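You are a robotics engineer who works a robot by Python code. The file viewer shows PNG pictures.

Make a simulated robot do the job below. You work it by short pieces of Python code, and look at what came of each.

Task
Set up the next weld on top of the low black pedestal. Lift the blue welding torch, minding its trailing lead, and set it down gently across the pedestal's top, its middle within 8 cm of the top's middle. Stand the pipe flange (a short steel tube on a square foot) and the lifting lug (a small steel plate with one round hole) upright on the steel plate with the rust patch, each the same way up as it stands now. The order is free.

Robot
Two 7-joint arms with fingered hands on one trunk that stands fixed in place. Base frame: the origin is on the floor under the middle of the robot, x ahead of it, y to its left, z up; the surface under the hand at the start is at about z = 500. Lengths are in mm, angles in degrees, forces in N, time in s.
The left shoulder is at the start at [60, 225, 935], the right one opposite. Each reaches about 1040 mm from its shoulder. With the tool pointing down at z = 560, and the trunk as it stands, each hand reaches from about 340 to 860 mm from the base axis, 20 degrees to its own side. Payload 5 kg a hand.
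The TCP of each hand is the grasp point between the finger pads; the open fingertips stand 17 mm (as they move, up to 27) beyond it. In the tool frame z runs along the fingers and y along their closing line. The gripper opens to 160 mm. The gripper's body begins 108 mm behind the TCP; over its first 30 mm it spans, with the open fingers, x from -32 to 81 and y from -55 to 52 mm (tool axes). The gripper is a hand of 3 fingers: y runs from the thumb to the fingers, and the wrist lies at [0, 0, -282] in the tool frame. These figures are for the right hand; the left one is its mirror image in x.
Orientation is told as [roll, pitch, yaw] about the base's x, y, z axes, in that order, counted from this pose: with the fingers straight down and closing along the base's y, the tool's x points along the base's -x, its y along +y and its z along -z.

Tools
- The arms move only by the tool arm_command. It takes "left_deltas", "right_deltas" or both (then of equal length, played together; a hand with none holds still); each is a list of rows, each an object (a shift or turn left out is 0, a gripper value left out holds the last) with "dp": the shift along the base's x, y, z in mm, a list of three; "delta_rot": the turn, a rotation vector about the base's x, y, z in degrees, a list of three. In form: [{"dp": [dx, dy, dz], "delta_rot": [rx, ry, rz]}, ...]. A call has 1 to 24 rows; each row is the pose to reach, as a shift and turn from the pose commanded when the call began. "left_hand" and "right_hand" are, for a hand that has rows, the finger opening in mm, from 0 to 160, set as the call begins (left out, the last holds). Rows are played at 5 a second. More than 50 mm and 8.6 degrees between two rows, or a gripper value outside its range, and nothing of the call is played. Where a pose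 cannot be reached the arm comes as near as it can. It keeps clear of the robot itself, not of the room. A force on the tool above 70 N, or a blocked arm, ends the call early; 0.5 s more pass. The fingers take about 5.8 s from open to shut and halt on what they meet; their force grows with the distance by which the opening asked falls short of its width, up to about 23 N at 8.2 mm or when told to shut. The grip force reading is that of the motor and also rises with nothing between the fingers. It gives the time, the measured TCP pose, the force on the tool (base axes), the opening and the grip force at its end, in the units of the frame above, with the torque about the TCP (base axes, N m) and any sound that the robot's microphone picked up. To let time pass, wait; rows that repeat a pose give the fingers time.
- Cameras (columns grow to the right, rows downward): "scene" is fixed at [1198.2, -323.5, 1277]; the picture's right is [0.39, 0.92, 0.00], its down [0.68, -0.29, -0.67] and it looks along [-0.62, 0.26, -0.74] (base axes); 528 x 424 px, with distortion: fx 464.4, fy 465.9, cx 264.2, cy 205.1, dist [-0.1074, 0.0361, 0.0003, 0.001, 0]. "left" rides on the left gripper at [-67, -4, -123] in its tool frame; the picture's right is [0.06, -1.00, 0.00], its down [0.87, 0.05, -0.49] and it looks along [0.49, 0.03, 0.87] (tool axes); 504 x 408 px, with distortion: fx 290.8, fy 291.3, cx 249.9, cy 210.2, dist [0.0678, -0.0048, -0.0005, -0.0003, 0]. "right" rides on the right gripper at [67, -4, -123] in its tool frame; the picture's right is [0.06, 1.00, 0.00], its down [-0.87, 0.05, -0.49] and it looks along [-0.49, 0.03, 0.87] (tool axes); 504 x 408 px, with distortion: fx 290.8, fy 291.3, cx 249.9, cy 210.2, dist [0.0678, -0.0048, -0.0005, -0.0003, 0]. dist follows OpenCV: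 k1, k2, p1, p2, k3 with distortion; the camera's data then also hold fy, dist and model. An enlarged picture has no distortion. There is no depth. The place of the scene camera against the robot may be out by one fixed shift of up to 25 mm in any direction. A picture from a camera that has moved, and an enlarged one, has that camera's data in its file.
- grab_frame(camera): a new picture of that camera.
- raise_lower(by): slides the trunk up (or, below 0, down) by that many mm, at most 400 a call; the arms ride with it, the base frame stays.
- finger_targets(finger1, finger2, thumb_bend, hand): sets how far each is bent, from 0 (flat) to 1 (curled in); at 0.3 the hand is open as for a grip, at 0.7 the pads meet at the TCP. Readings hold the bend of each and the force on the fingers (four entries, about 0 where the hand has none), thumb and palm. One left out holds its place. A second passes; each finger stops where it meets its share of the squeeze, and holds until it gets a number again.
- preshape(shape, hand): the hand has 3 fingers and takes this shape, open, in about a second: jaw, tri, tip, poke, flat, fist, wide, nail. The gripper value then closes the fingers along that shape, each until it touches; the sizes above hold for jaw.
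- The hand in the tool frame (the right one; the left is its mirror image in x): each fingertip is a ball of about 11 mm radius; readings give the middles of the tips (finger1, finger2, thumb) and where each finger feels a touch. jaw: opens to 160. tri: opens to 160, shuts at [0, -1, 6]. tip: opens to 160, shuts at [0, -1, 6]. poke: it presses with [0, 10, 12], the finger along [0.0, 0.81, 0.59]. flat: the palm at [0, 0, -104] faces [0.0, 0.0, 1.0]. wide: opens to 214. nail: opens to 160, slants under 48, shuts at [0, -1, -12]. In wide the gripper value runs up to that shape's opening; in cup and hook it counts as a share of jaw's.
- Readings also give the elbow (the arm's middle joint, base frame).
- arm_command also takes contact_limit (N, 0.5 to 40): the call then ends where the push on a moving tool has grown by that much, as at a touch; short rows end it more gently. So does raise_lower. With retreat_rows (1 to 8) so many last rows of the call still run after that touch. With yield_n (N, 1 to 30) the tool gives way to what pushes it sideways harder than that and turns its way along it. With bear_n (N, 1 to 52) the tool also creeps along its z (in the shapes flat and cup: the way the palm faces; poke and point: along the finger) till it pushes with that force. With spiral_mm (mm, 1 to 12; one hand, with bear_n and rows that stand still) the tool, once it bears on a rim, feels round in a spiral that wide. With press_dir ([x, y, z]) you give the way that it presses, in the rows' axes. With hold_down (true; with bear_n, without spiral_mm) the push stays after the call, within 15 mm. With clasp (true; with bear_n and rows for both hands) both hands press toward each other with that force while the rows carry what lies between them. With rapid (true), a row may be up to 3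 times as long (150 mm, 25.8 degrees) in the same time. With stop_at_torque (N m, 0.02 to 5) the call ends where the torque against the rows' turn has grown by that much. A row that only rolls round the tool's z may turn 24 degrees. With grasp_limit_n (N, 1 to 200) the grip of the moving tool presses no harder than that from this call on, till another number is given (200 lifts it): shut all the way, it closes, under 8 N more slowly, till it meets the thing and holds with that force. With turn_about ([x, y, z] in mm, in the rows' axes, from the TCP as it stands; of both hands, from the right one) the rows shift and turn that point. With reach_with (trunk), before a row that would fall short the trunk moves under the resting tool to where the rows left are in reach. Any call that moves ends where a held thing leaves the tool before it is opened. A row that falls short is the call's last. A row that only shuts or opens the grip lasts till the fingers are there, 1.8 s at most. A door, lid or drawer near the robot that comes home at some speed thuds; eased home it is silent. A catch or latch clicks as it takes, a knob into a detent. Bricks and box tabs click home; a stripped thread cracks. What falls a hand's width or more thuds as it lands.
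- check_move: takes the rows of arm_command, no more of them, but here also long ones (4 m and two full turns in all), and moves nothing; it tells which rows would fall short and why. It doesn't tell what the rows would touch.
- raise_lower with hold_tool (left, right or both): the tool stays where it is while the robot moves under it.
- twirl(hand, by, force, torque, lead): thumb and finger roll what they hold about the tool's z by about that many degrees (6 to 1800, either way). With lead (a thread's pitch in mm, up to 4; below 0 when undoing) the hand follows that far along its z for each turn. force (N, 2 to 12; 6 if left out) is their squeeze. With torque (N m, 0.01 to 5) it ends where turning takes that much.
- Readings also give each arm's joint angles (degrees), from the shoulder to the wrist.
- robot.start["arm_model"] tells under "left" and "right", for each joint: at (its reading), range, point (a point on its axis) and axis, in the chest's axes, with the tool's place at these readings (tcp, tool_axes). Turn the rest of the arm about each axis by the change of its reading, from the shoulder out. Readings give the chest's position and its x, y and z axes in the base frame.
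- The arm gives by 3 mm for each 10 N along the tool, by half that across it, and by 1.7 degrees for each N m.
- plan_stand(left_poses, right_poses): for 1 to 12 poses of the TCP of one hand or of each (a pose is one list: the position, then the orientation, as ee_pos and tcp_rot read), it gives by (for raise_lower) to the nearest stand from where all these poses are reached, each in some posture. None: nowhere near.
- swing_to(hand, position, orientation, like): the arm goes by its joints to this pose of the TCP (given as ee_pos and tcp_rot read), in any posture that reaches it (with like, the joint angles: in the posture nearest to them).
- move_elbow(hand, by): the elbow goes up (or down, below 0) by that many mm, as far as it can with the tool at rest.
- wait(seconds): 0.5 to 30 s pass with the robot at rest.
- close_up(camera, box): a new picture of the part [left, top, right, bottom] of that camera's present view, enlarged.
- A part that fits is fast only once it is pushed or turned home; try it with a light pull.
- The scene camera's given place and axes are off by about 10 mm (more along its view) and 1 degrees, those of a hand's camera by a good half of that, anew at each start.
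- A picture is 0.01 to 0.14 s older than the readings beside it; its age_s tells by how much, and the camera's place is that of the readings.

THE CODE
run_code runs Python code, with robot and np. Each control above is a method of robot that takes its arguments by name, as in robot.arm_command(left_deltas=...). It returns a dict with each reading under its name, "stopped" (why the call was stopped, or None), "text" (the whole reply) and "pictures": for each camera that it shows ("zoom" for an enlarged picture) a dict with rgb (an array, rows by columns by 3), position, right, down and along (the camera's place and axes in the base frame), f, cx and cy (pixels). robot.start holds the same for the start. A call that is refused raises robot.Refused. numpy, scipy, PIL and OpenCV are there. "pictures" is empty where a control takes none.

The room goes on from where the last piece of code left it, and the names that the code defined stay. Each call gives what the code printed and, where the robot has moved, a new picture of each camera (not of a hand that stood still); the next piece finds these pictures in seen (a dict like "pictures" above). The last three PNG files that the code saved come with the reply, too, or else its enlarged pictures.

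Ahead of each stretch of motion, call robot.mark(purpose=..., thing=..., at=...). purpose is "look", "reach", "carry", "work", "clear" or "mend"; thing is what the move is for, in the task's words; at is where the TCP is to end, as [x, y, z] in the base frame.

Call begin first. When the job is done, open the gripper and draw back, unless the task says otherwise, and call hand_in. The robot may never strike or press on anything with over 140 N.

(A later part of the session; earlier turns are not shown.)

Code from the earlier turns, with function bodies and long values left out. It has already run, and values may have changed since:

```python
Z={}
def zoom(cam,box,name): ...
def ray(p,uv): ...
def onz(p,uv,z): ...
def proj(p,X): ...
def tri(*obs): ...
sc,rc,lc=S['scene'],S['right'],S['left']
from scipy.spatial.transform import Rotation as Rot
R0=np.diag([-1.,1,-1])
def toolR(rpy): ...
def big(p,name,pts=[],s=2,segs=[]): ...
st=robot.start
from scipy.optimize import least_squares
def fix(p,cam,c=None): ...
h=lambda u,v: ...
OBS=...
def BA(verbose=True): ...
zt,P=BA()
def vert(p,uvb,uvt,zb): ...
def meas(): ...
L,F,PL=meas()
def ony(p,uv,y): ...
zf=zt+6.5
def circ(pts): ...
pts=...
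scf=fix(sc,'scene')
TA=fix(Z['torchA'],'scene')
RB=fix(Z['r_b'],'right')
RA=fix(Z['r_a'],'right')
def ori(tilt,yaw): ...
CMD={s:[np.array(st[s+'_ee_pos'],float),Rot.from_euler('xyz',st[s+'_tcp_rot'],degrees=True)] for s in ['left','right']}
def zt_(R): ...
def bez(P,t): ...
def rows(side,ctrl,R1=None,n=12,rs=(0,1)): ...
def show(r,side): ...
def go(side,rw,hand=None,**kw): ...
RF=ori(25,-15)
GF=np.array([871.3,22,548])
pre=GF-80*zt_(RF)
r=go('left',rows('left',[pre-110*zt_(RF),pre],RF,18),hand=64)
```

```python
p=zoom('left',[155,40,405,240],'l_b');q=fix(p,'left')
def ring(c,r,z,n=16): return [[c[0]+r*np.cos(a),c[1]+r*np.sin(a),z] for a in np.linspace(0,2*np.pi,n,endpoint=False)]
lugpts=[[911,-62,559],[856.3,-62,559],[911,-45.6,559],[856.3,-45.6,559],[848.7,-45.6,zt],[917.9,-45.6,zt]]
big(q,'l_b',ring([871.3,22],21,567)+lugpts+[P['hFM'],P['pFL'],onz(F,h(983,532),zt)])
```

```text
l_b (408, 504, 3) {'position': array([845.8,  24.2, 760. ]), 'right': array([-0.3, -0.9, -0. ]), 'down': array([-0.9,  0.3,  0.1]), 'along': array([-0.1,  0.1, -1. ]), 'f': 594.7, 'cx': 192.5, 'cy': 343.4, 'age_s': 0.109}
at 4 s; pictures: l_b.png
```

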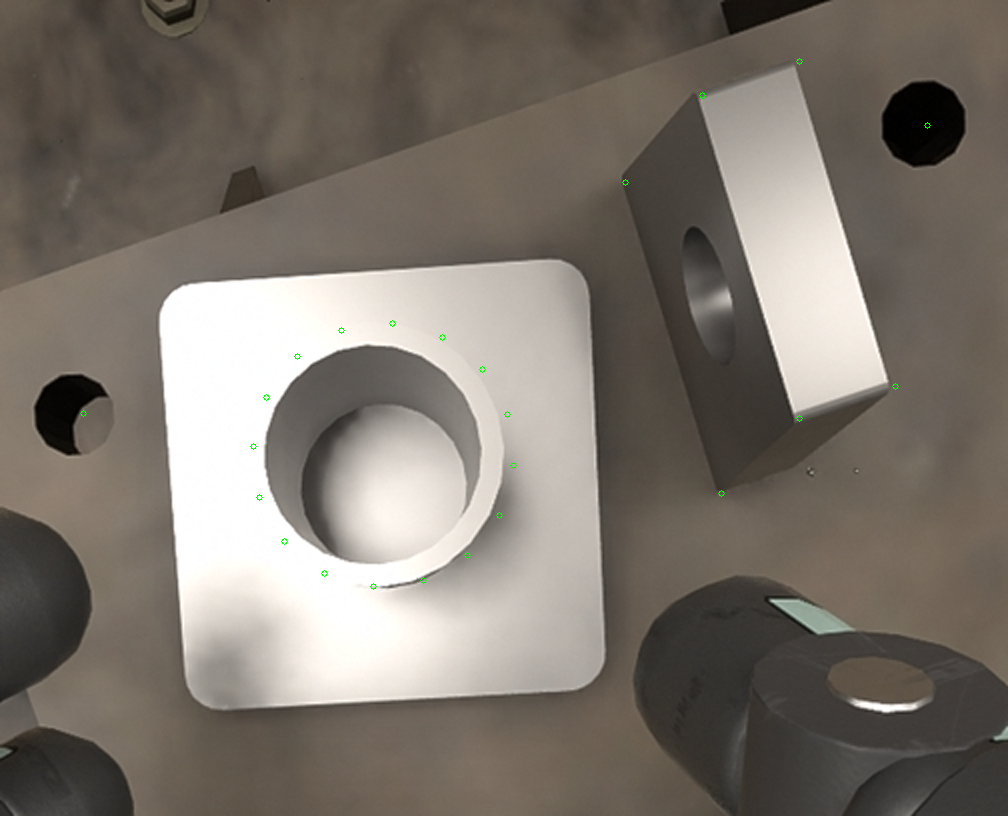

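```python
OBS['hFM'][1].append(('left',Z['l_b'],h(923.5,123)))
OBS['hFL']=(1,[('scene',Z['fl'],h(983,532)),('left',Z['l_b'],h(74,415))])
OBS['sp3']=(1,[('scene',Z['lug'],h(213,342)),('left',Z['l_b'],h(811,472))])
OBS['tube']=(0,[('scene',Z['fl'],h(594,223)),('left',Z['l_b'],h(373.5,454))])
OBS['lg1']=(0,[('scene',Z['lug'],h(521,516)),('left',Z['l_b'],h(796,64))])
OBS['lg2']=(0,[('scene',Z['lug'],h(627,469)),('left',Z['l_b'],h(699,97))])
OBS['lg3']=(0,[('scene',Z['lug'],h(318,174)),('left',Z['l_b'],h(888,384))])
OBS['lg4']=(0,[('scene',Z['lug'],h(424,135)),('left',Z['l_b'],h(793,417))])
zt,P=BA()
p=zoom('scene',[310,170,440,280],'lh');big(p,'lh')
```

```text
cost 4.048422393283259 zt 499.84575727446713
{'scene': array([-11.4,  -2.5,   3. ,  -0.8,   0.3,  -0.2]), 'right': array([ 2.4,  0.1,  0.2, -0. ,  0.3, -0.2]), 'left': array([ 0.4, -2.3, -1.1,  0.1,  0. , -0.1])}
hFR [ 909.  -298.8  499.8] [[-0.2, -0.2], [0.1, 0.2]]
hFM [ 909.3 -108.3  499.9] [[0.5, 0.0], [-0.3, -0.0], [0.0, 0.1]]
hNM [ 539.2 -109.1  499.9] [[0.0, 0.7], [-0.1, 0.2]]
sR [ 604.7 -254.2  535.3] [[-0.1, 0.0], [0.0, 0.0]]
sF [ 718.1 -234.2  534.7] [[0.4, -0.2], [-0.1, -0.0]]
pin [ 733.  -256.6  527.1] [[0.1, -0.0], [-0.0, -0.0]]
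wire [ 918.2 -280.   518. ] [[-0.8, 0.3], [0.5, 0.0]]
pFL [762.6 100.8 511.1] [[0.5, 0.3], [0.1, 0.2]]
pFR [762.9 -47.6 511.7] [[-0.2, -0.2], [-0.1, -0.1]]
pNL [544.2 100.5 511.1] [[-0.3, -0.4], [-0.1, -0.2]]
estop [164.2 136.2 262.4] [[0.1, 0.3], [0.1, 0.3]]
sp1 [767.6  28.5 499.8] [[-0.6, -0.7], [-0.1, -0.3]]
sp2 [ 625.4 -156.1  499.9] [[0.1, 0.6], [0.0, -0.1]]
hFL [908.9  82.2 499.8] [[0.9, -0.8], [0.1, -0.1]]
sp3 [847.1 -65.4 499.8] [[0.9, -0.1], [0.1, 0.0]]
tube [871.9  22.9 567.8] [[-0.2, -0.0], [-0.0, -0.0]]
lg1 [910.8 -61.4 559.6] [[-2.2, -0.9], [-0.2, -0.1]]
lg2 [910.7 -45.1 559.8] [[-0.5, -0.2], [-0.1, -0.0]]
lg3 [857.1 -61.2 559.6] [[1.4, 1.0], [0.1, 0.1]]
lg4 [856.9 -45.  559.2] [[0.4, 0.2], [0.0, 0.0]]
lh (425, 528, 3) {'position': array([1198.2, -323.5, 1277. ]), 'right': array([0.4, 0.9, 0. ]), 'down': array([ 0.7, -0.3, -0.7]), 'along': array([-0.6,  0.3, -0.7]), 'f': 1771.3, 'cx': -164.3, 'cy': 135.4, 'age_s': 0.102}
at 4 s; pictures: lh.png
```

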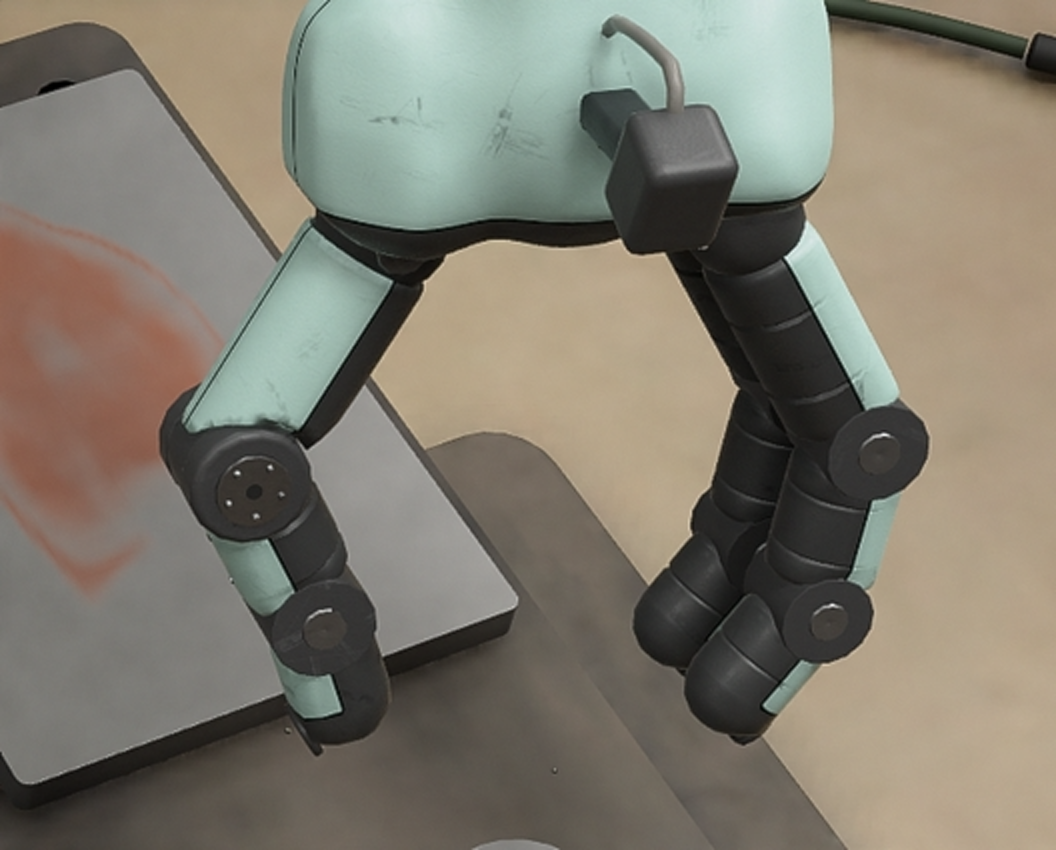

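```python
Rt=toolR(r['left_tcp_rot']);pt=np.array(r['left_ee_pos'])
LH=fix(Z['lh'],'scene');lf=fix(seen['left'] if 'left' in seen else r['pictures']['left'],'left')
for n,a,b in [('thumb dist',(324,629),(373,209)),('thumb mid',(254,492),(496,273)),('fing dist',(828,621),(91,189))]:
    X,e=tri((LH,h(*a)),(lf,b));print(n,Rt.T@(X-pt),e)
def boxd(X,lo,hi): return np.linalg.norm(np.maximum(0,np.maximum(np.array(lo)-X,X-np.array(hi))))
thumb=[([0,-43,5],12),([0,-48,14],5),([0,-58,-16],15),([0,-71,-50],17)]
for yaw in [-15,-25,-30,-35,-40]:
  for zc in [546,550]:
    R=ori(25,yaw);G=np.array([871.9,22.9,zc])-5.5*zt_(R);M=R.as_matrix()@R0
    print(yaw,zc,[round(boxd(G+M@np.array(c),[850,-61.3,500],[918,-45,560])-rad,1) for c,rad in thumb])
```

```text
thumb dist [-10.1 -51.2 -19.4] [0.014840750844150883, 0.014840750844028108]
thumb mid [-11.6 -68.4 -57.2] [1.1833833522206483, 1.1833833522206827]
fing dist [-23.4  59.1 -14.8] [0.34565082851552703, 0.34565082851540296]
-15 546 [np.float64(14.4), np.float64(15.6), np.float64(0.4), np.float64(24.4)]
-15 550 [np.float64(14.4), np.float64(15.6), np.float64(2.2), np.float64(27.9)]
-25 546 [np.float64(17.0), np.float64(17.9), np.float64(7.7), np.float64(31.6)]
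-25 550 [np.float64(17.0), np.float64(17.9), np.float64(9.0), np.float64(34.6)]
-30 546 [np.float64(18.8), np.float64(19.5), np.float64(12.3), np.float64(35.9)]
-30 550 [np.float64(18.8), np.float64(19.5), np.float64(13.4), np.float64(38.7)]
-35 546 [np.float64(20.9), np.float64(21.7), np.float64(17.2), np.float64(40.5)]
-35 550 [np.float64(20.9), np.float64(21.7), np.float64(18.2), np.float64(43.1)]
-40 546 [np.float64(23.6), np.float64(24.5), np.float64(22.3), np.float64(45.2)]
-40 550 [np.float64(23.6), np.float64(24.5), np.float64(23.1), np.float64(47.7)]
at 4 s; pictures: none, as the robot has not moved
```

```python
RF=ori(25,-30);CF=np.array([871.9,22.9,546]);GF=CF-5.5*zt_(RF)
off=np.array(r['left_ee_pos'])-CMD['left'][0];print(off)
rw=rows('left',[GF-np.array([0,.7,.7])],RF,8,rs=(0,.75))
print(robot.check_move(left_deltas=rw)['text'])
robot.mark(purpose='reach',thing='pipe flange',at=GF.tolist())
r=go('left',rw)
print(GF)
```

```text
[-0.4  1.5  1.4]
every row is in reach
left fingertips at the last pose, as now bent (base frame): [[904.0, 52.0, 552.0], [880.0, 66.0, 539.0], [848.0, -15.0, 546.0]]
stopped: None t 6.0
  ee_pos [868.4, 24.0, 550.0]
  tcp_rot [-0.1, -25.0, -29.9]
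  contact_force [-1.0, -0.4, 0.0]
  wrist_torque [-0.03, -0.04, 0.02]
  opening 64.0
  gripper_force 0.1
  bend [0.54, 0.54, 0.54]
  finger forces [0.0, 0.0, 0.1, 0.1, 0.0, 0.0]
  fingertips [[-15.1, 41.4, 5.6], [15.9, 41.7, 6.0], [0.6, -43.2, 4.5]]
  joint angles [-7.9, 83.2, -2.2, 43.2, -23.1, 39.2, 63.8]
  elbow [461.1, 178.6, 959.6]
  | left joints allow a turn about the tool's z of: [250.0, -140.0]
  | trunk travel left (down, up): [-323.0, 267.0]
  | chest position: [-0.0, -0.9, 933.9]
[869.9  24.1 551. ]
at 6 s; pictures: scene, left
```

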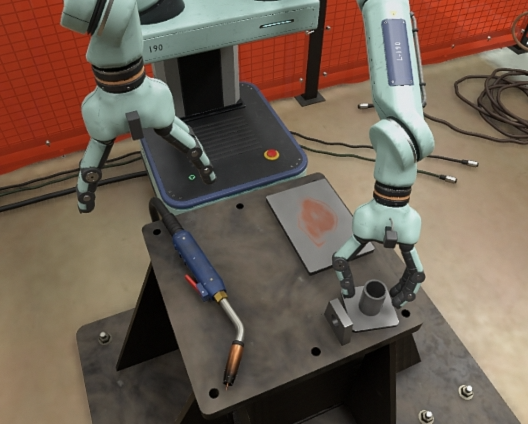

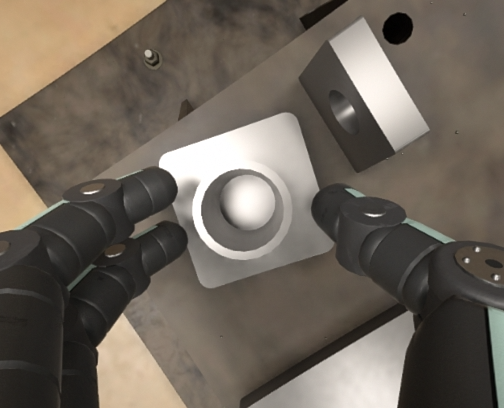

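```python
still=lambda n:[{'dp':[0,0,0],'delta_rot':[0,0,0]}]*n
r=go('left',still(1),hand=0)
```

```text
stopped: None t 8.3
  ee_pos [868.4, 24.2, 549.7]
  tcp_rot [0.0, -25.0, -29.8]
  contact_force [-0.3, 0.4, 0.2]
  wrist_torque [0.09, -0.04, 0.09]
  opening 31.0
  gripper_force 23.4
  bend [0.62, 0.65, 0.62]
  finger forces [8.9, 7.4, 0.0, 0.0, 16.5, 0.0]
  fingertips [[-16.5, 26.6, 6.1], [15.2, 22.0, 7.0], [-0.3, -27.1, 4.5]]
  joint angles [-8.0, 83.2, -2.3, 43.4, -23.1, 39.0, 64.1]
  elbow [462.1, 177.5, 962.8]
  | left_touch: [[-14.0, 17.9, 5.5], [10.4, 15.6, 10.7], [-0.6, -18.6, 4.6]]
  | left joints allow a turn about the tool's z of: [250.0, -140.0]
  | trunk travel left (down, up): [-323.0, 267.0]
  | chest position: [0.1, -0.9, 933.9]
at 8 s; pictures: scene, left
```

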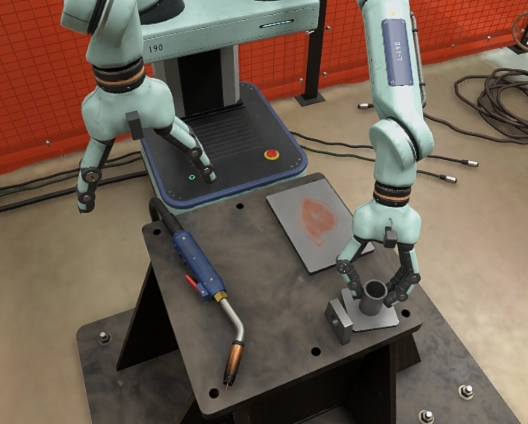

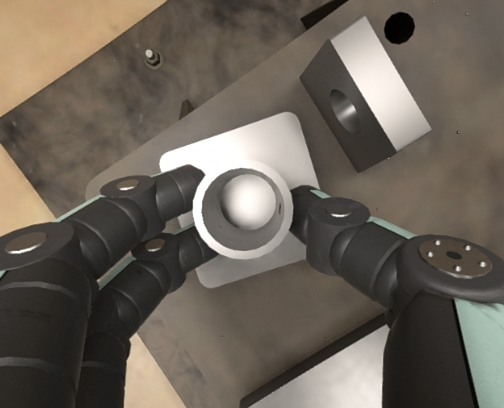

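```python
grip_pic=r['pictures']['left']
G0=CMD['left'][0].copy();M0=np.array(r['left_ee_pos'])
RF2=ori(25,-15);d=Rot.from_euler('z',15,degrees=True).apply(G0-CF)
PF=np.array([703,32,546+10.5])+d
robot.mark(purpose='carry',thing='pipe flange',at=PF.tolist())
r=go('left',rows('left',[G0+[0,2,60],G0+[-20,5,60],PF+[0,0,60],PF+[0,0,16]],RF2,16,rs=(.2,.9)))
p=zoom('scene',[270,170,400,290],'c1');big(p,'c1')
```

```text
Traceback (most recent call last):
  File "code15", line 2, in <module>
    grip_pic=r['pictures']['left']
             ~~~~~~~~~~~~~^^^^^^^^
KeyError: 'left'
at 8 s; pictures: none, as the robot has not moved
```

```python
grip_pic=robot.grab_frame(camera='left')['pictures']['left']
G0=CMD['left'][0].copy();M0=np.array(r['left_ee_pos'])
RF2=ori(25,-15);d=Rot.from_euler('z',15,degrees=True).apply(G0-CF)
PF=np.array([703,32,546+10.5])+d
robot.mark(purpose='carry',thing='pipe flange',at=PF.tolist())
r=go('left',rows('left',[G0+[0,2,60],G0+[-20,5,60],PF+[0,0,60],PF+[0,0,16]],RF2,16,rs=(.2,.9)))
p=zoom('scene',[270,170,400,290],'c1');big(p,'c1')
```

```text
stopped: None t 12.1
  ee_pos [698.9, 32.7, 577.2]
  tcp_rot [-0.2, -25.0, -15.2]
  contact_force [0.5, 0.5, -7.7]
  wrist_torque [0.02, 0.06, 0.0]
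  opening 29.9
  gripper_force 23.2
  bend [0.62, 0.65, 0.62]
  finger forces [13.1, 8.3, 0.0, 0.0, 20.2, 0.0]
  fingertips [[-16.5, 26.6, 6.1], [14.8, 21.3, 5.5], [-0.3, -27.1, 4.5]]
  joint angles [-28.2, 63.3, -21.7, 97.6, -11.9, 2.3, 102.4]
  elbow [398.4, 122.3, 1129.6]
  | left_touch: [[-13.9, 17.5, 5.5], [11.6, 15.0, 7.7], [-1.5, -19.0, 4.6]]
  | left joints allow a turn about the tool's z of: [330.0, -160.0]
  | trunk travel left (down, up): [-323.0, 267.0]
  | chest position: [0.3, -0.9, 933.6]
c1 (425, 528, 3) {'position': array([1198.2, -323.5, 1277. ]), 'right': array([0.4, 0.9, 0. ]), 'down': array([ 0.7, -0.3, -0.7]), 'along': array([-0.6,  0.3, -0.7]), 'f': 1631.9, 'cx': 12.4, 'cy': 124.1, 'age_s': 0.105}
at 12 s; pictures: scene, left, c1.png
```

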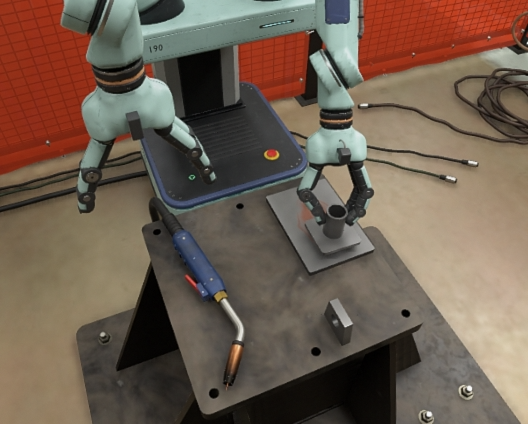

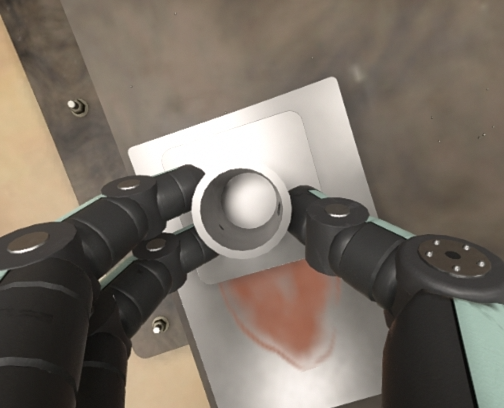

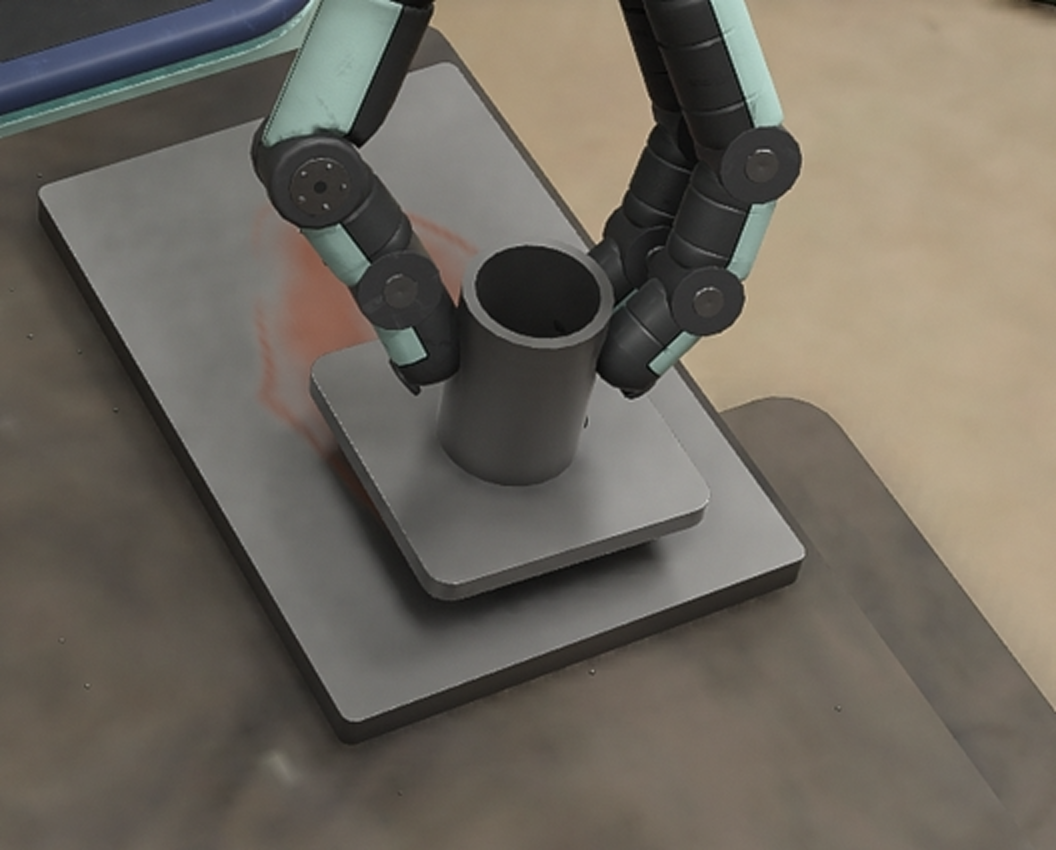

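```python
rw=[{'dp':[0,0,-z],'delta_rot':[0,0,0]} for z in [4,8.5,12,14.5,16,17.5,19,20.5]]
r=go('left',rw,contact_limit=5)
```

```text
stopped: stopped in row 7 (left hand): the force on the tool changed by as much as was asked; the commanded pose now lies on the row's line, as far along as the tool got t 14.0
  ee_pos [698.7, 32.2, 561.7]
  tcp_rot [0.0, -24.9, -15.3]
  contact_force [-0.2, 0.5, -4.0]
  wrist_torque [0.17, 0.07, -0.01]
  opening 30.2
  gripper_force 23.2
  bend [0.63, 0.65, 0.62]
  finger forces [13.1, 11.0, 0.0, 0.1, 22.2, 0.1]
  fingertips [[-16.5, 26.6, 6.1], [14.8, 21.3, 5.5], [-0.3, -27.1, 4.5]]
  joint angles [-27.9, 65.2, -21.9, 96.7, -11.2, 1.3, 102.5]
  elbow [403.8, 118.0, 1120.3]
  | left_touch: [[-14.2, 18.2, 5.1], [10.0, 16.2, 10.8], [-1.3, -19.1, 4.9]]
  | left joints allow a turn about the tool's z of: [340.0, -240.0]
  | trunk travel left (down, up): [-322.0, 268.0]
  | chest position: [0.2, -0.9, 933.5]
  | stopped in row 7 (left hand): the force on the tool changed by as much as was asked; the commanded pose now lies on the row's line, as far along as the tool got
at 14 s; pictures: scene, left
```

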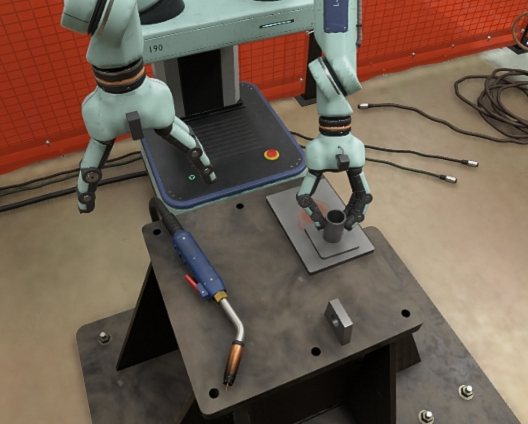

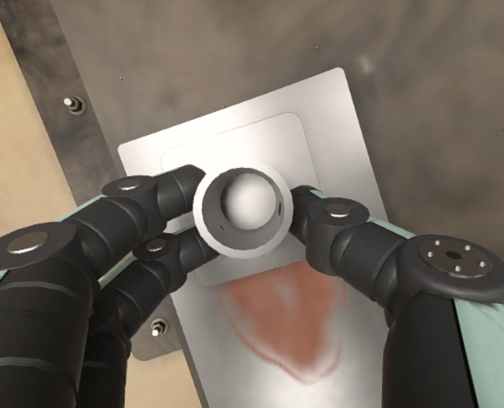

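```python
LP=np.array([660,270,740.])
robot.mark(purpose='clear',thing='pipe flange',at=LP.tolist())
r=go('left',[{'dp':[0,0,-1.0],'delta_rot':[0,0,0]}]*6,hand=66)
if r['left_opening']>55:
    p0=CMD['left'][0]
    r=go('left',rows('left',[p0+[-15,3,90],p0+[-35,0,170],LP],ori(15,0),13,rs=(.3,1)))
p=zoom('scene',[265,170,405,350],'c2');big(p,'c2')
```

```text
stopped: None t 15.5
  ee_pos [699.5, 32.6, 560.7]
  tcp_rot [-0.3, -25.0, -15.3]
  contact_force [-0.3, -0.4, -1.6]
  wrist_torque [0.01, 0.03, 0.01]
  opening 65.2
  gripper_force 0.0
  bend [0.54, 0.54, 0.54]
  finger forces [0.0, 0.0, 0.0, 0.1, 0.0, 0.0]
  fingertips [[-14.7, 42.9, 5.2], [15.0, 43.3, 5.9], [-0.3, -44.7, 4.5]]
  joint angles [-27.6, 65.3, -21.7, 96.7, -11.0, 0.8, 102.5]
  elbow [403.1, 118.0, 1114.6]
  | left joints allow a turn about the tool's z of: [340.0, -240.0]
  | trunk travel left (down, up): [-322.0, 268.0]
  | chest position: [-0.0, -0.9, 933.6]
stopped: None t 18.6
  ee_pos [659.8, 270.3, 741.0]
  tcp_rot [0.0, -15.3, 0.2]
  contact_force [-0.4, -0.1, -0.4]
  wrist_torque [0.01, -0.01, -0.02]
  opening 65.4
  gripper_force 0.1
  bend [0.54, 0.54, 0.54]
  finger forces [0.0, 0.0, 0.1, 0.0, 0.0, 0.0]
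  fingertips [[-14.7, 42.9, 5.2], [15.0, 43.3, 5.9], [-0.3, -44.7, 4.5]]
  joint angles [-17.1, 35.4, -25.4, 102.8, -17.7, 32.5, 84.9]
  elbow [314.3, 272.2, 1243.4]
  | left joints allow a turn about the tool's z of: [290.0, -170.0]
  | trunk travel left (down, up): [-322.0, 268.0]
  | chest position: [-0.0, -0.8, 933.6]
c2 (425, 528, 3) {'position': array([1198.2, -323.5, 1277. ]), 'right': array([0.4, 0.9, 0. ]), 'down': array([ 0.7, -0.3, -0.7]), 'along': array([-0.6,  0.3, -0.7]), 'f': 1081.1, 'cx': 96.1, 'cy': 82.2, 'age_s': 0.119}
at 19 s; pictures: scene, left, c2.png
```

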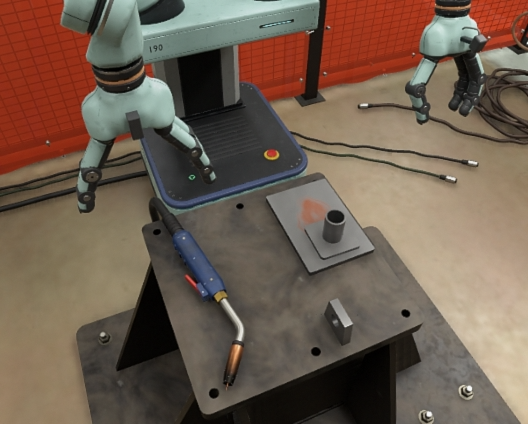

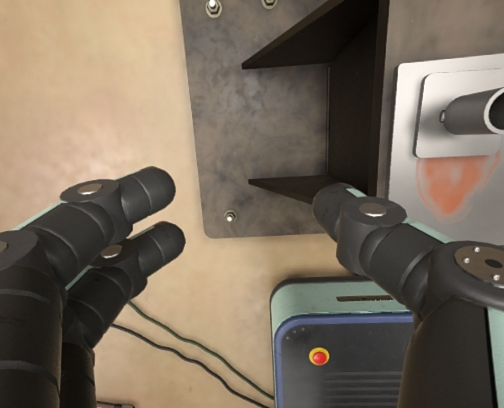

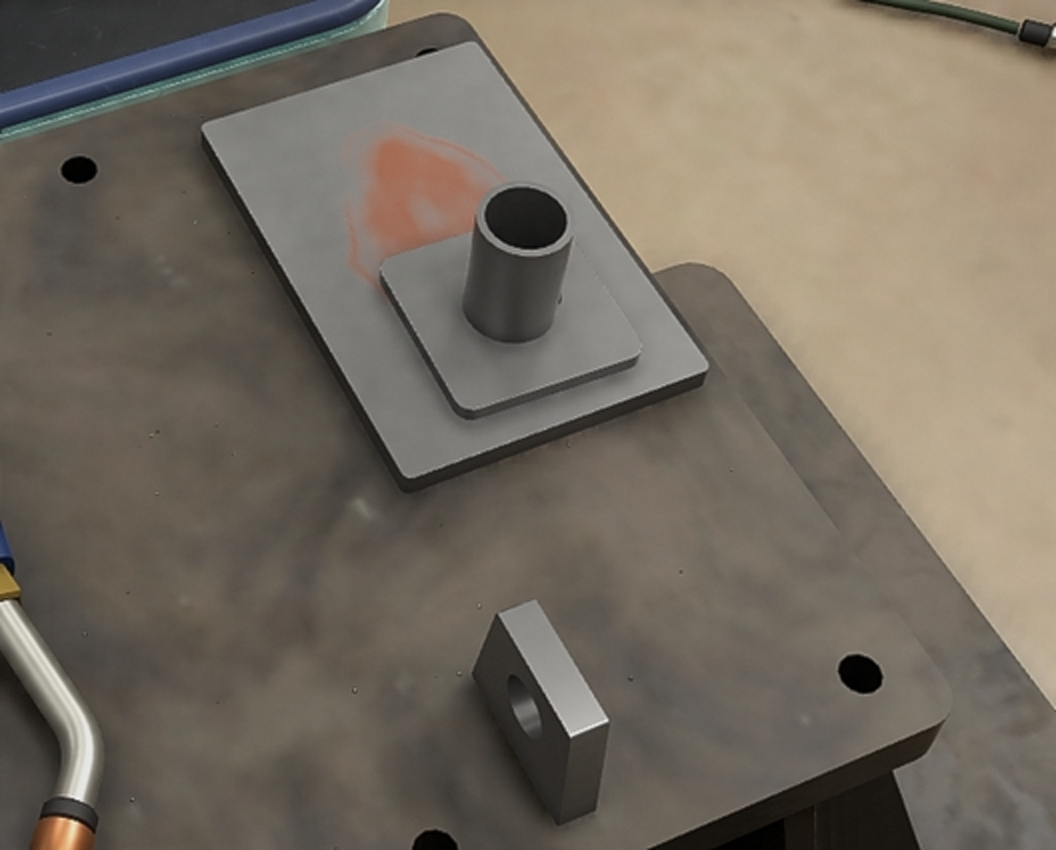

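```python
RL=ori(23,0);CL=np.array([883.9,-53.2,548.7]);GL=CL-5.5*zt_(RL)+[0,.5,0];pre=GL-65*zt_(RL)
rw=rows('right',[pre-110*zt_(RL),pre],RL,20)
ex=[{'dp':(q-CMD['right'][0]).tolist(),'delta_rot':rw[-1]['delta_rot']} for q in [GL,GL+[0,0,60],np.array([640,-50,615]),np.array([598,12,565])]]
print(robot.check_move(right_deltas=rw+ex)['text'])
robot.mark(purpose='reach',thing='lifting lug',at=GL.tolist())
r=go('right',rw,hand=42)
print(pre)
p=zoom('right',[140,100,360,280],'r_c');q=fix(p,'right')
big(q,'r_c',[P[k] for k in ['lg1','lg2','lg3','lg4','hFM','sp3']])
```

```text
every row is in reach
right fingertips at the last pose, as now bent (base frame): [[587.0, 101.0, 553.0], [614.0, 101.0, 565.0], [599.0, -81.0, 561.0]]
stopped: None t 23.0
  ee_pos [855.6, -54.2, 614.0]
  tcp_rot [-0.1, -23.1, -0.2]
  contact_force [-0.1, 0.6, 0.3]
  wrist_torque [0.03, 0.07, -0.01]
  opening 42.2
  gripper_force 0.0
  bend [0.6, 0.6, 0.59]
  finger forces [0.0, 0.0, 0.1, 0.0, 0.1, 0.0]
  fingertips [[15.4, 31.4, 5.7], [-14.8, 31.4, 6.1], [0.4, -33.2, 4.6]]
  joint angles [-14.5, 74.6, -7.0, 53.6, -40.4, 42.4, -69.6]
  elbow [447.3, -158.9, 1030.5]
  | right joints allow a turn about the tool's z of: [290.0, -110.0]
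  | trunk travel left (down, up): [-322.0, 268.0]
  | chest position: [-0.0, -0.7, 933.6]
[856.4 -52.7 613.6]
r_c (408, 504, 3) {'position': array([746.6, -58. , 700.9]), 'right': array([-0.1,  1. , -0. ]), 'down': array([0.6, 0.1, 0.8]), 'along': array([ 0.8,  0. , -0.6]), 'f': 665.8, 'cx': 251.5, 'cy': 249.3, 'age_s': 0.106}
at 23 s; pictures: scene, right, r_c.png
```

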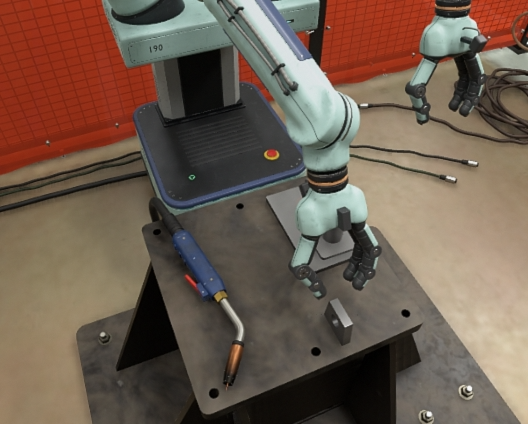

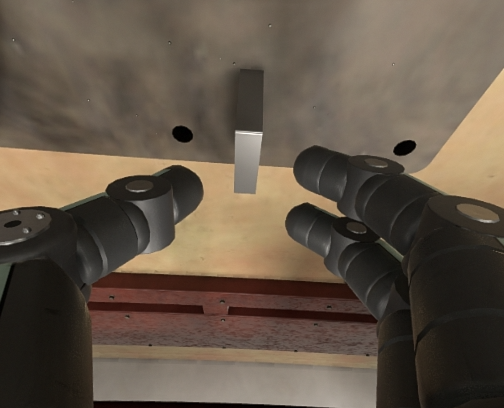

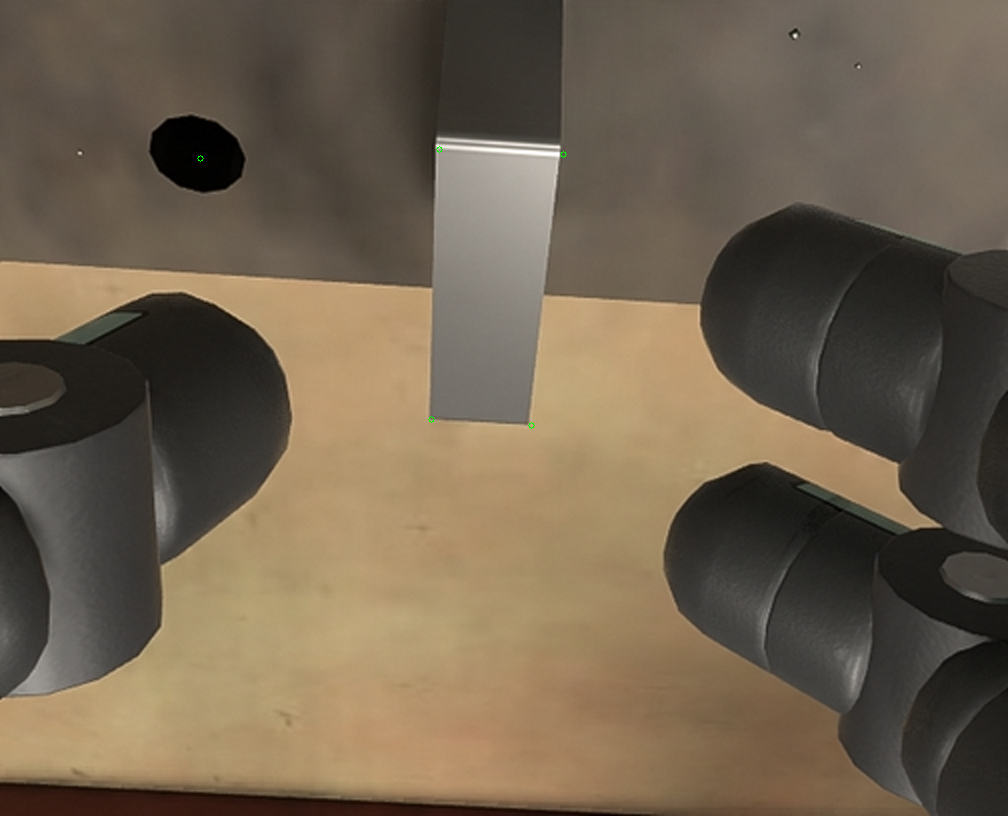

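```python
r=go('right',rows('right',[GL+[.5,.8,-.3]],RL,7))
print(GL)
p=zoom('scene',[295,260,395,350],'c3');big(p,'c3')
```

```text
stopped: None t 24.8
  ee_pos [881.6, -53.4, 553.8]
  tcp_rot [-0.1, -23.1, -0.1]
  contact_force [-0.5, 0.7, -0.1]
  wrist_torque [-0.02, -0.01, 0.0]
  opening 42.2
  gripper_force 0.1
  bend [0.6, 0.6, 0.59]
  finger forces [0.0, 0.1, 0.1, 0.0, 0.0, 0.1]
  fingertips [[15.4, 31.4, 5.7], [-14.8, 31.4, 6.1], [0.4, -33.2, 4.6]]
  joint angles [-11.2, 86.6, -5.4, 36.2, -40.2, 47.4, -75.9]
  elbow [458.7, -151.6, 944.8]
  | right joints allow a turn about the tool's z of: [270.0, -100.0]
  | trunk travel left (down, up): [-322.0, 268.0]
  | chest position: [-0.0, -0.8, 933.6]
[881.8 -52.7 553.8]
c3 (425, 528, 3) {'position': array([1198.2, -323.5, 1277. ]), 'right': array([0.4, 0.9, 0. ]), 'down': array([ 0.7, -0.3, -0.7]), 'along': array([-0.6,  0.3, -0.7]), 'f': 2142.5, 'cx': -114.1, 'cy': -253.1, 'age_s': 0.101}
at 25 s; pictures: scene, right, c3.png
```

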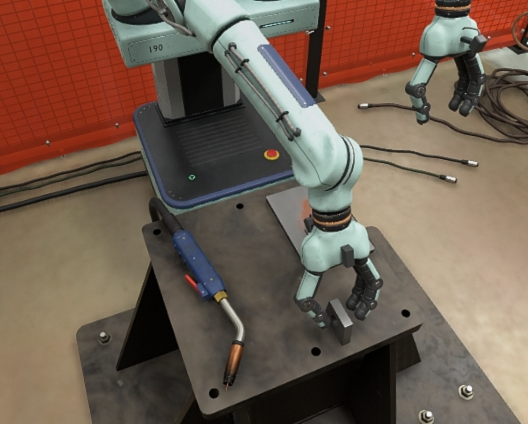

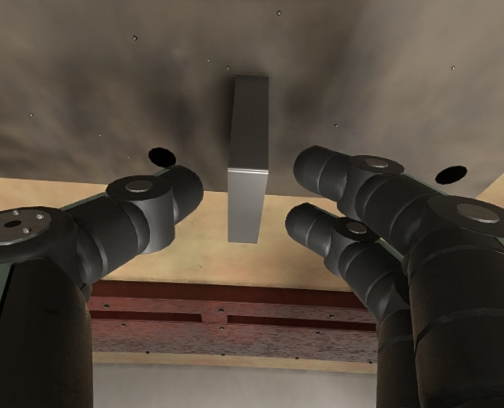

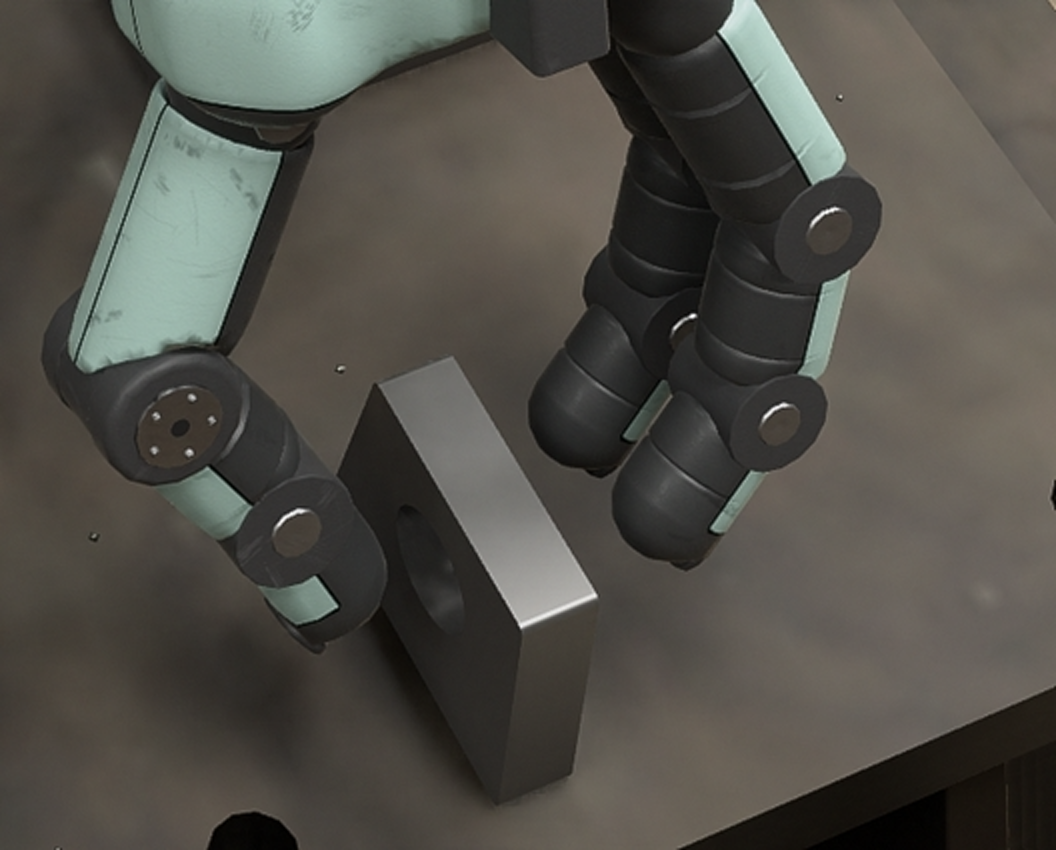

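```python
r=go('right',still(1),hand=0)
p=zoom('scene',[295,260,395,350],'c3');big(p,'c3')
```

```text
stopped: None t 27.1
  ee_pos [881.8, -53.7, 553.3]
  tcp_rot [-0.1, -23.1, -0.1]
  contact_force [0.0, -0.3, -0.5]
  wrist_torque [0.0, 0.03, -0.01]
  opening 13.2
  gripper_force 23.3
  bend [0.68, 0.68, 0.67]
  finger forces [9.8, 9.8, 0.1, 0.0, 19.6, 0.0]
  fingertips [[14.9, 14.7, 6.0], [-15.4, 15.8, 6.0], [0.6, -16.6, 5.0]]
  joint angles [-11.1, 86.6, -5.4, 36.2, -40.2, 47.4, -76.0]
  elbow [458.7, -151.6, 944.8]
  | right_touch: [[15.7, 7.2, 6.3], [-14.4, 7.2, 5.9], [-0.1, -8.9, 3.9]]
  | right joints allow a turn about the tool's z of: [270.0, -100.0]
  | trunk travel left (down, up): [-322.0, 268.0]
  | chest position: [0.2, -0.8, 933.6]
c3 (425, 528, 3) {'position': array([1198.2, -323.5, 1277. ]), 'right': array([0.4, 0.9, 0. ]), 'down': array([ 0.7, -0.3, -0.7]), 'along': array([-0.6,  0.3, -0.7]), 'f': 2142.5, 'cx': -114.1, 'cy': -253.1, 'age_s': 0.111}
at 27 s; pictures: scene, right, c3.png
```

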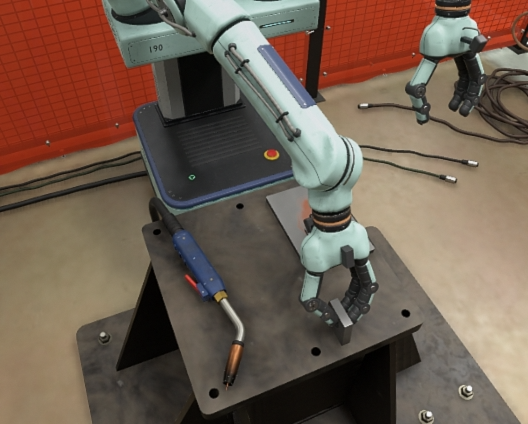

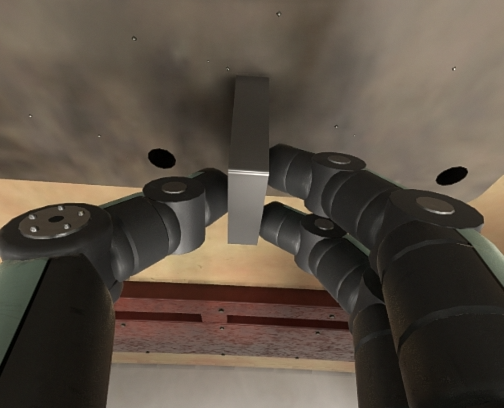

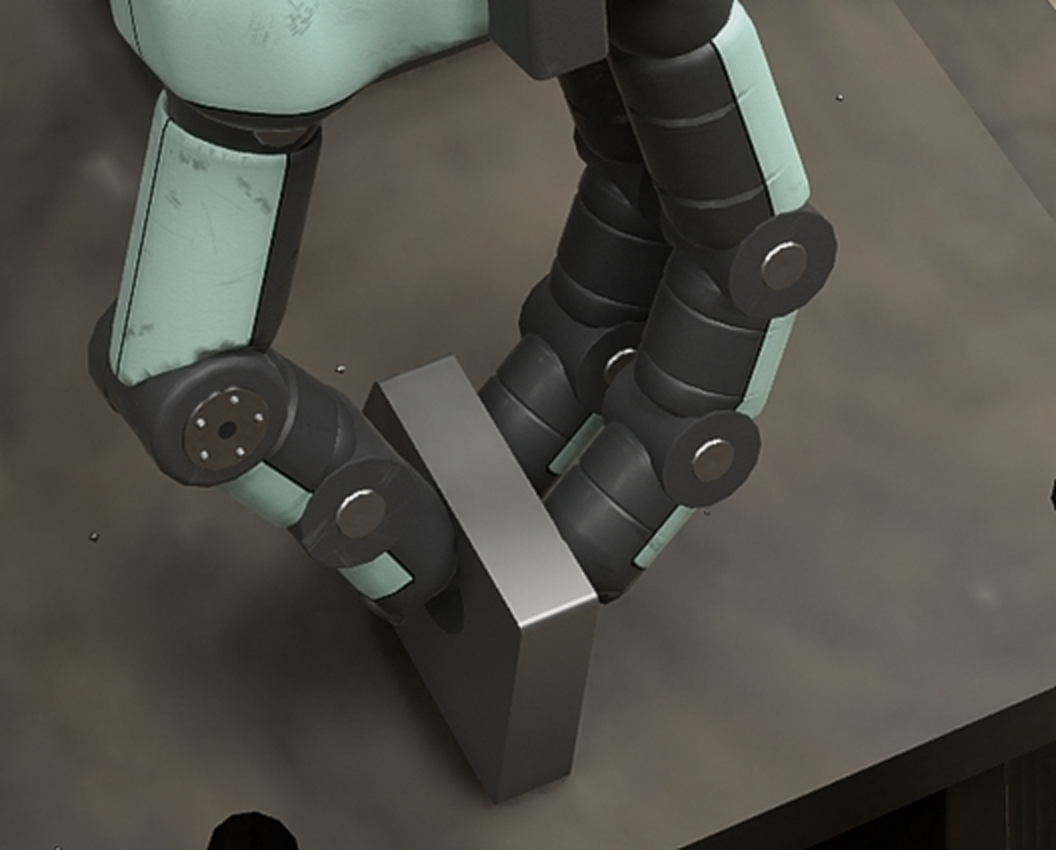

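```python
G0=CMD['right'][0].copy()
PLg=np.array([598,14,G0[2]+10.5])
rw=rows('right',[G0+[0,0,85],[760,-75,640],[585,-65,640],PLg+[0,0,65],PLg+[0,0,14]],RL,20)
C=np.array([G0+x['dp'] for x in rw])
clr=[np.linalg.norm(np.maximum(0,np.abs(c[:2]+[2,0]-[703,32])-[35,8]))-21 for c in C]
print(np.c_[C,clr]);ck=robot.check_move(right_deltas=rw)['text'];print(ck)
if min(clr)>25 and 'every row' in ck:
    robot.mark(purpose='carry',thing='lifting lug',at=PLg.tolist())
    r=go('right',rw)
    p=zoom('scene',[250,140,380,260],'c4');big(p,'c4')
```

```text
[[882.2 -51.9 555.8 143.7]
 [881.6 -52.  562.6 143.3]
 [879.  -52.5 573.5 141.2]
 [871.9 -53.5 587.  135.4]
 [858.4 -55.2 600.3 124.8]
 [839.2 -56.9 611.3 110.1]
 [815.7 -58.3 619.8  93.5]
 [789.2 -58.8 625.8  77.4]
 [761.  -58.1 630.   64.8]
 [731.9 -55.8 632.4  58.8]
 [703.  -51.8 633.4  54.8]
 [675.1 -45.7 632.8  48.7]
 [649.5 -37.2 630.6  42.4]
 [627.4 -26.3 626.3  42.4]
 [610.8 -13.3 619.3  45.6]
 [601.3  -0.3 609.2  48.1]
 [598.2   8.9 597.5  48.4]
 [597.9  12.9 587.   48. ]
 [598.   13.9 580.3  47.8]
 [598.   14.  578.   47.7]]
every row is in reach
right fingertips at the last pose, as now bent (base frame): [[586.0, 28.0, 567.0], [614.0, 28.0, 579.0], [599.0, -4.0, 575.0]]
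stopped: None t 31.5
  ee_pos [597.6, 13.1, 579.1]
  tcp_rot [-0.2, -23.0, -0.2]
  contact_force [-0.7, -0.3, -3.3]
  wrist_torque [-0.05, 0.01, -0.02]
  opening 13.2
  gripper_force 23.0
  bend [0.68, 0.68, 0.67]
  finger forces [9.7, 9.7, 0.0, 0.0, 19.4, 0.0]
  fingertips [[14.9, 14.7, 6.0], [-15.4, 15.8, 6.0], [0.6, -16.6, 5.0]]
  joint angles [-50.5, 66.7, -32.7, 110.1, -32.5, -0.5, -23.0]
  elbow [319.4, -3.9, 1152.9]
  | right_touch: [[14.9, 7.1, 5.8], [-15.0, 6.7, 6.2], [0.1, -8.3, 4.3]]
  | right joints allow a turn about the tool's z of: [360.0, -240.0]
  | trunk travel left (down, up): [-322.0, 268.0]
  | chest position: [0.2, -0.7, 933.6]
c4 (425, 528, 3) {'position': array([1198.2, -323.5, 1277. ]), 'right': array([0.4, 0.9, 0. ]), 'down': array([ 0.7, -0.3, -0.7]), 'along': array([-0.6,  0.3, -0.7]), 'f': 1637.8, 'cx': 83.3, 'cy': 230.6, 'age_s': 0.098}
at 32 s; pictures: scene, right, c4.png
```

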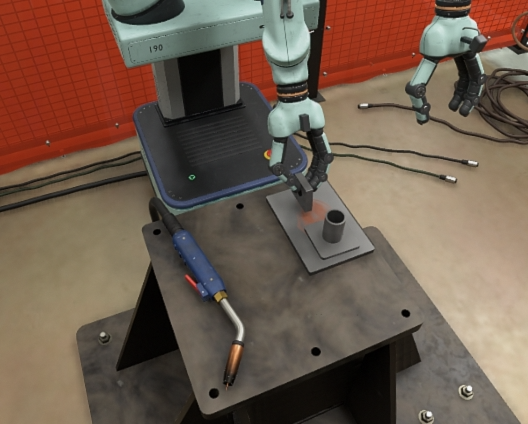

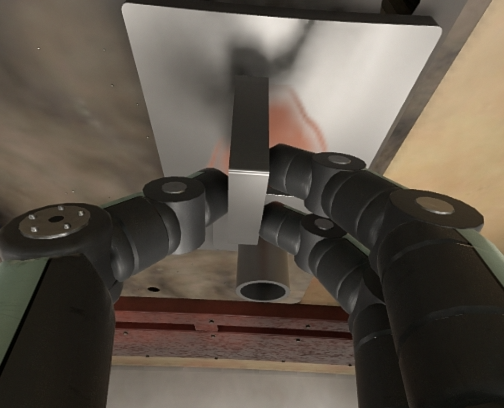

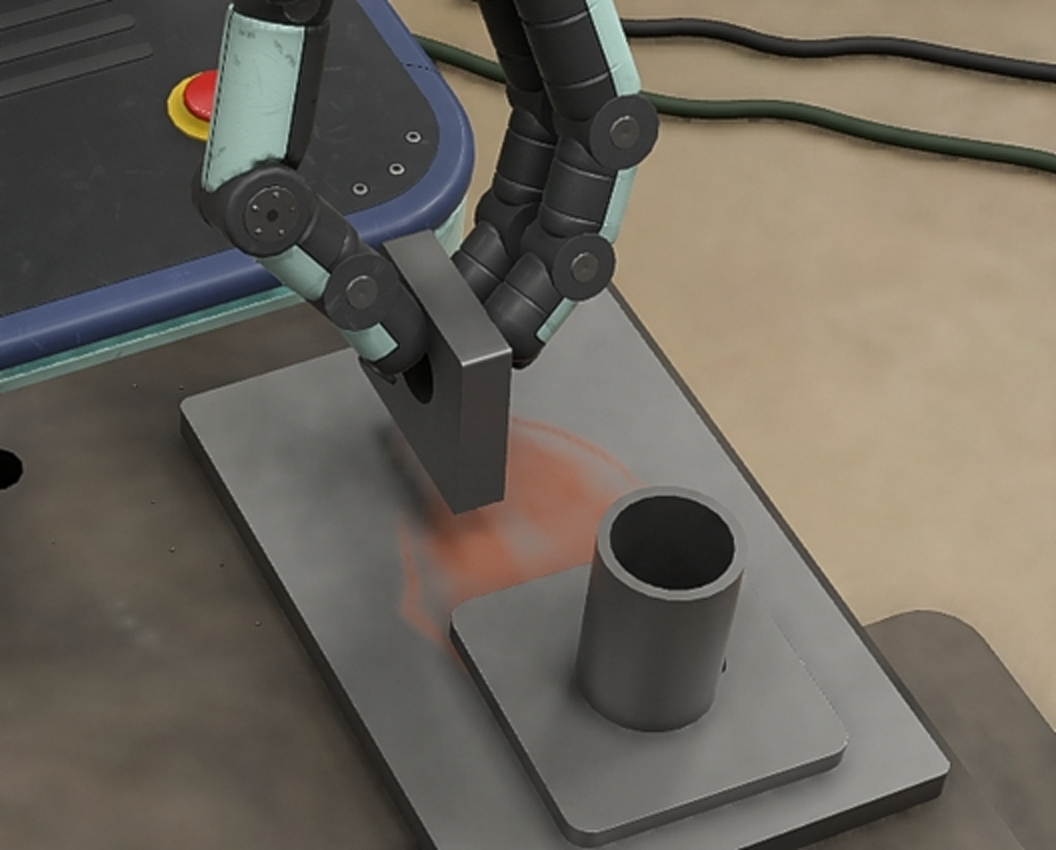

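```python
rw=[{'dp':[0,0,-z],'delta_rot':[0,0,0]} for z in [4,8,11.5,13.5,15,16.2,17.4,18.6]]
r=go('right',rw,contact_limit=4)
```

```text
stopped: stopped in row 6 (right hand): the force on the tool changed by as much as was asked; the commanded pose now lies on the row's line, as far along as the tool got t 33.3
  ee_pos [597.9, 13.3, 564.7]
  tcp_rot [-0.1, -23.0, -0.2]
  contact_force [-0.8, -0.4, -1.8]
  wrist_torque [-0.04, 0.0, 0.0]
  opening 13.3
  gripper_force 23.4
  bend [0.68, 0.68, 0.67]
  finger forces [9.9, 10.0, 0.1, 0.0, 20.1, 0.1]
  fingertips [[14.9, 14.7, 6.0], [-15.4, 15.8, 6.0], [0.6, -16.6, 5.0]]
  joint angles [-50.4, 68.8, -33.1, 109.5, -31.7, -2.1, -22.2]
  elbow [325.3, 4.5, 1138.0]
  | right_touch: [[15.2, 7.0, 6.4], [-14.4, 7.1, 6.0], [0.2, -9.5, 3.9]]
  | right joints allow a turn about the tool's z of: [310.0, -240.0]
  | trunk travel left (down, up): [-322.0, 268.0]
  | chest position: [0.1, -0.7, 933.6]
  | stopped in row 6 (right hand): the force on the tool changed by as much as was asked; the commanded pose now lies on the row's line, as far along as the tool got
at 33 s; pictures: scene, right
```

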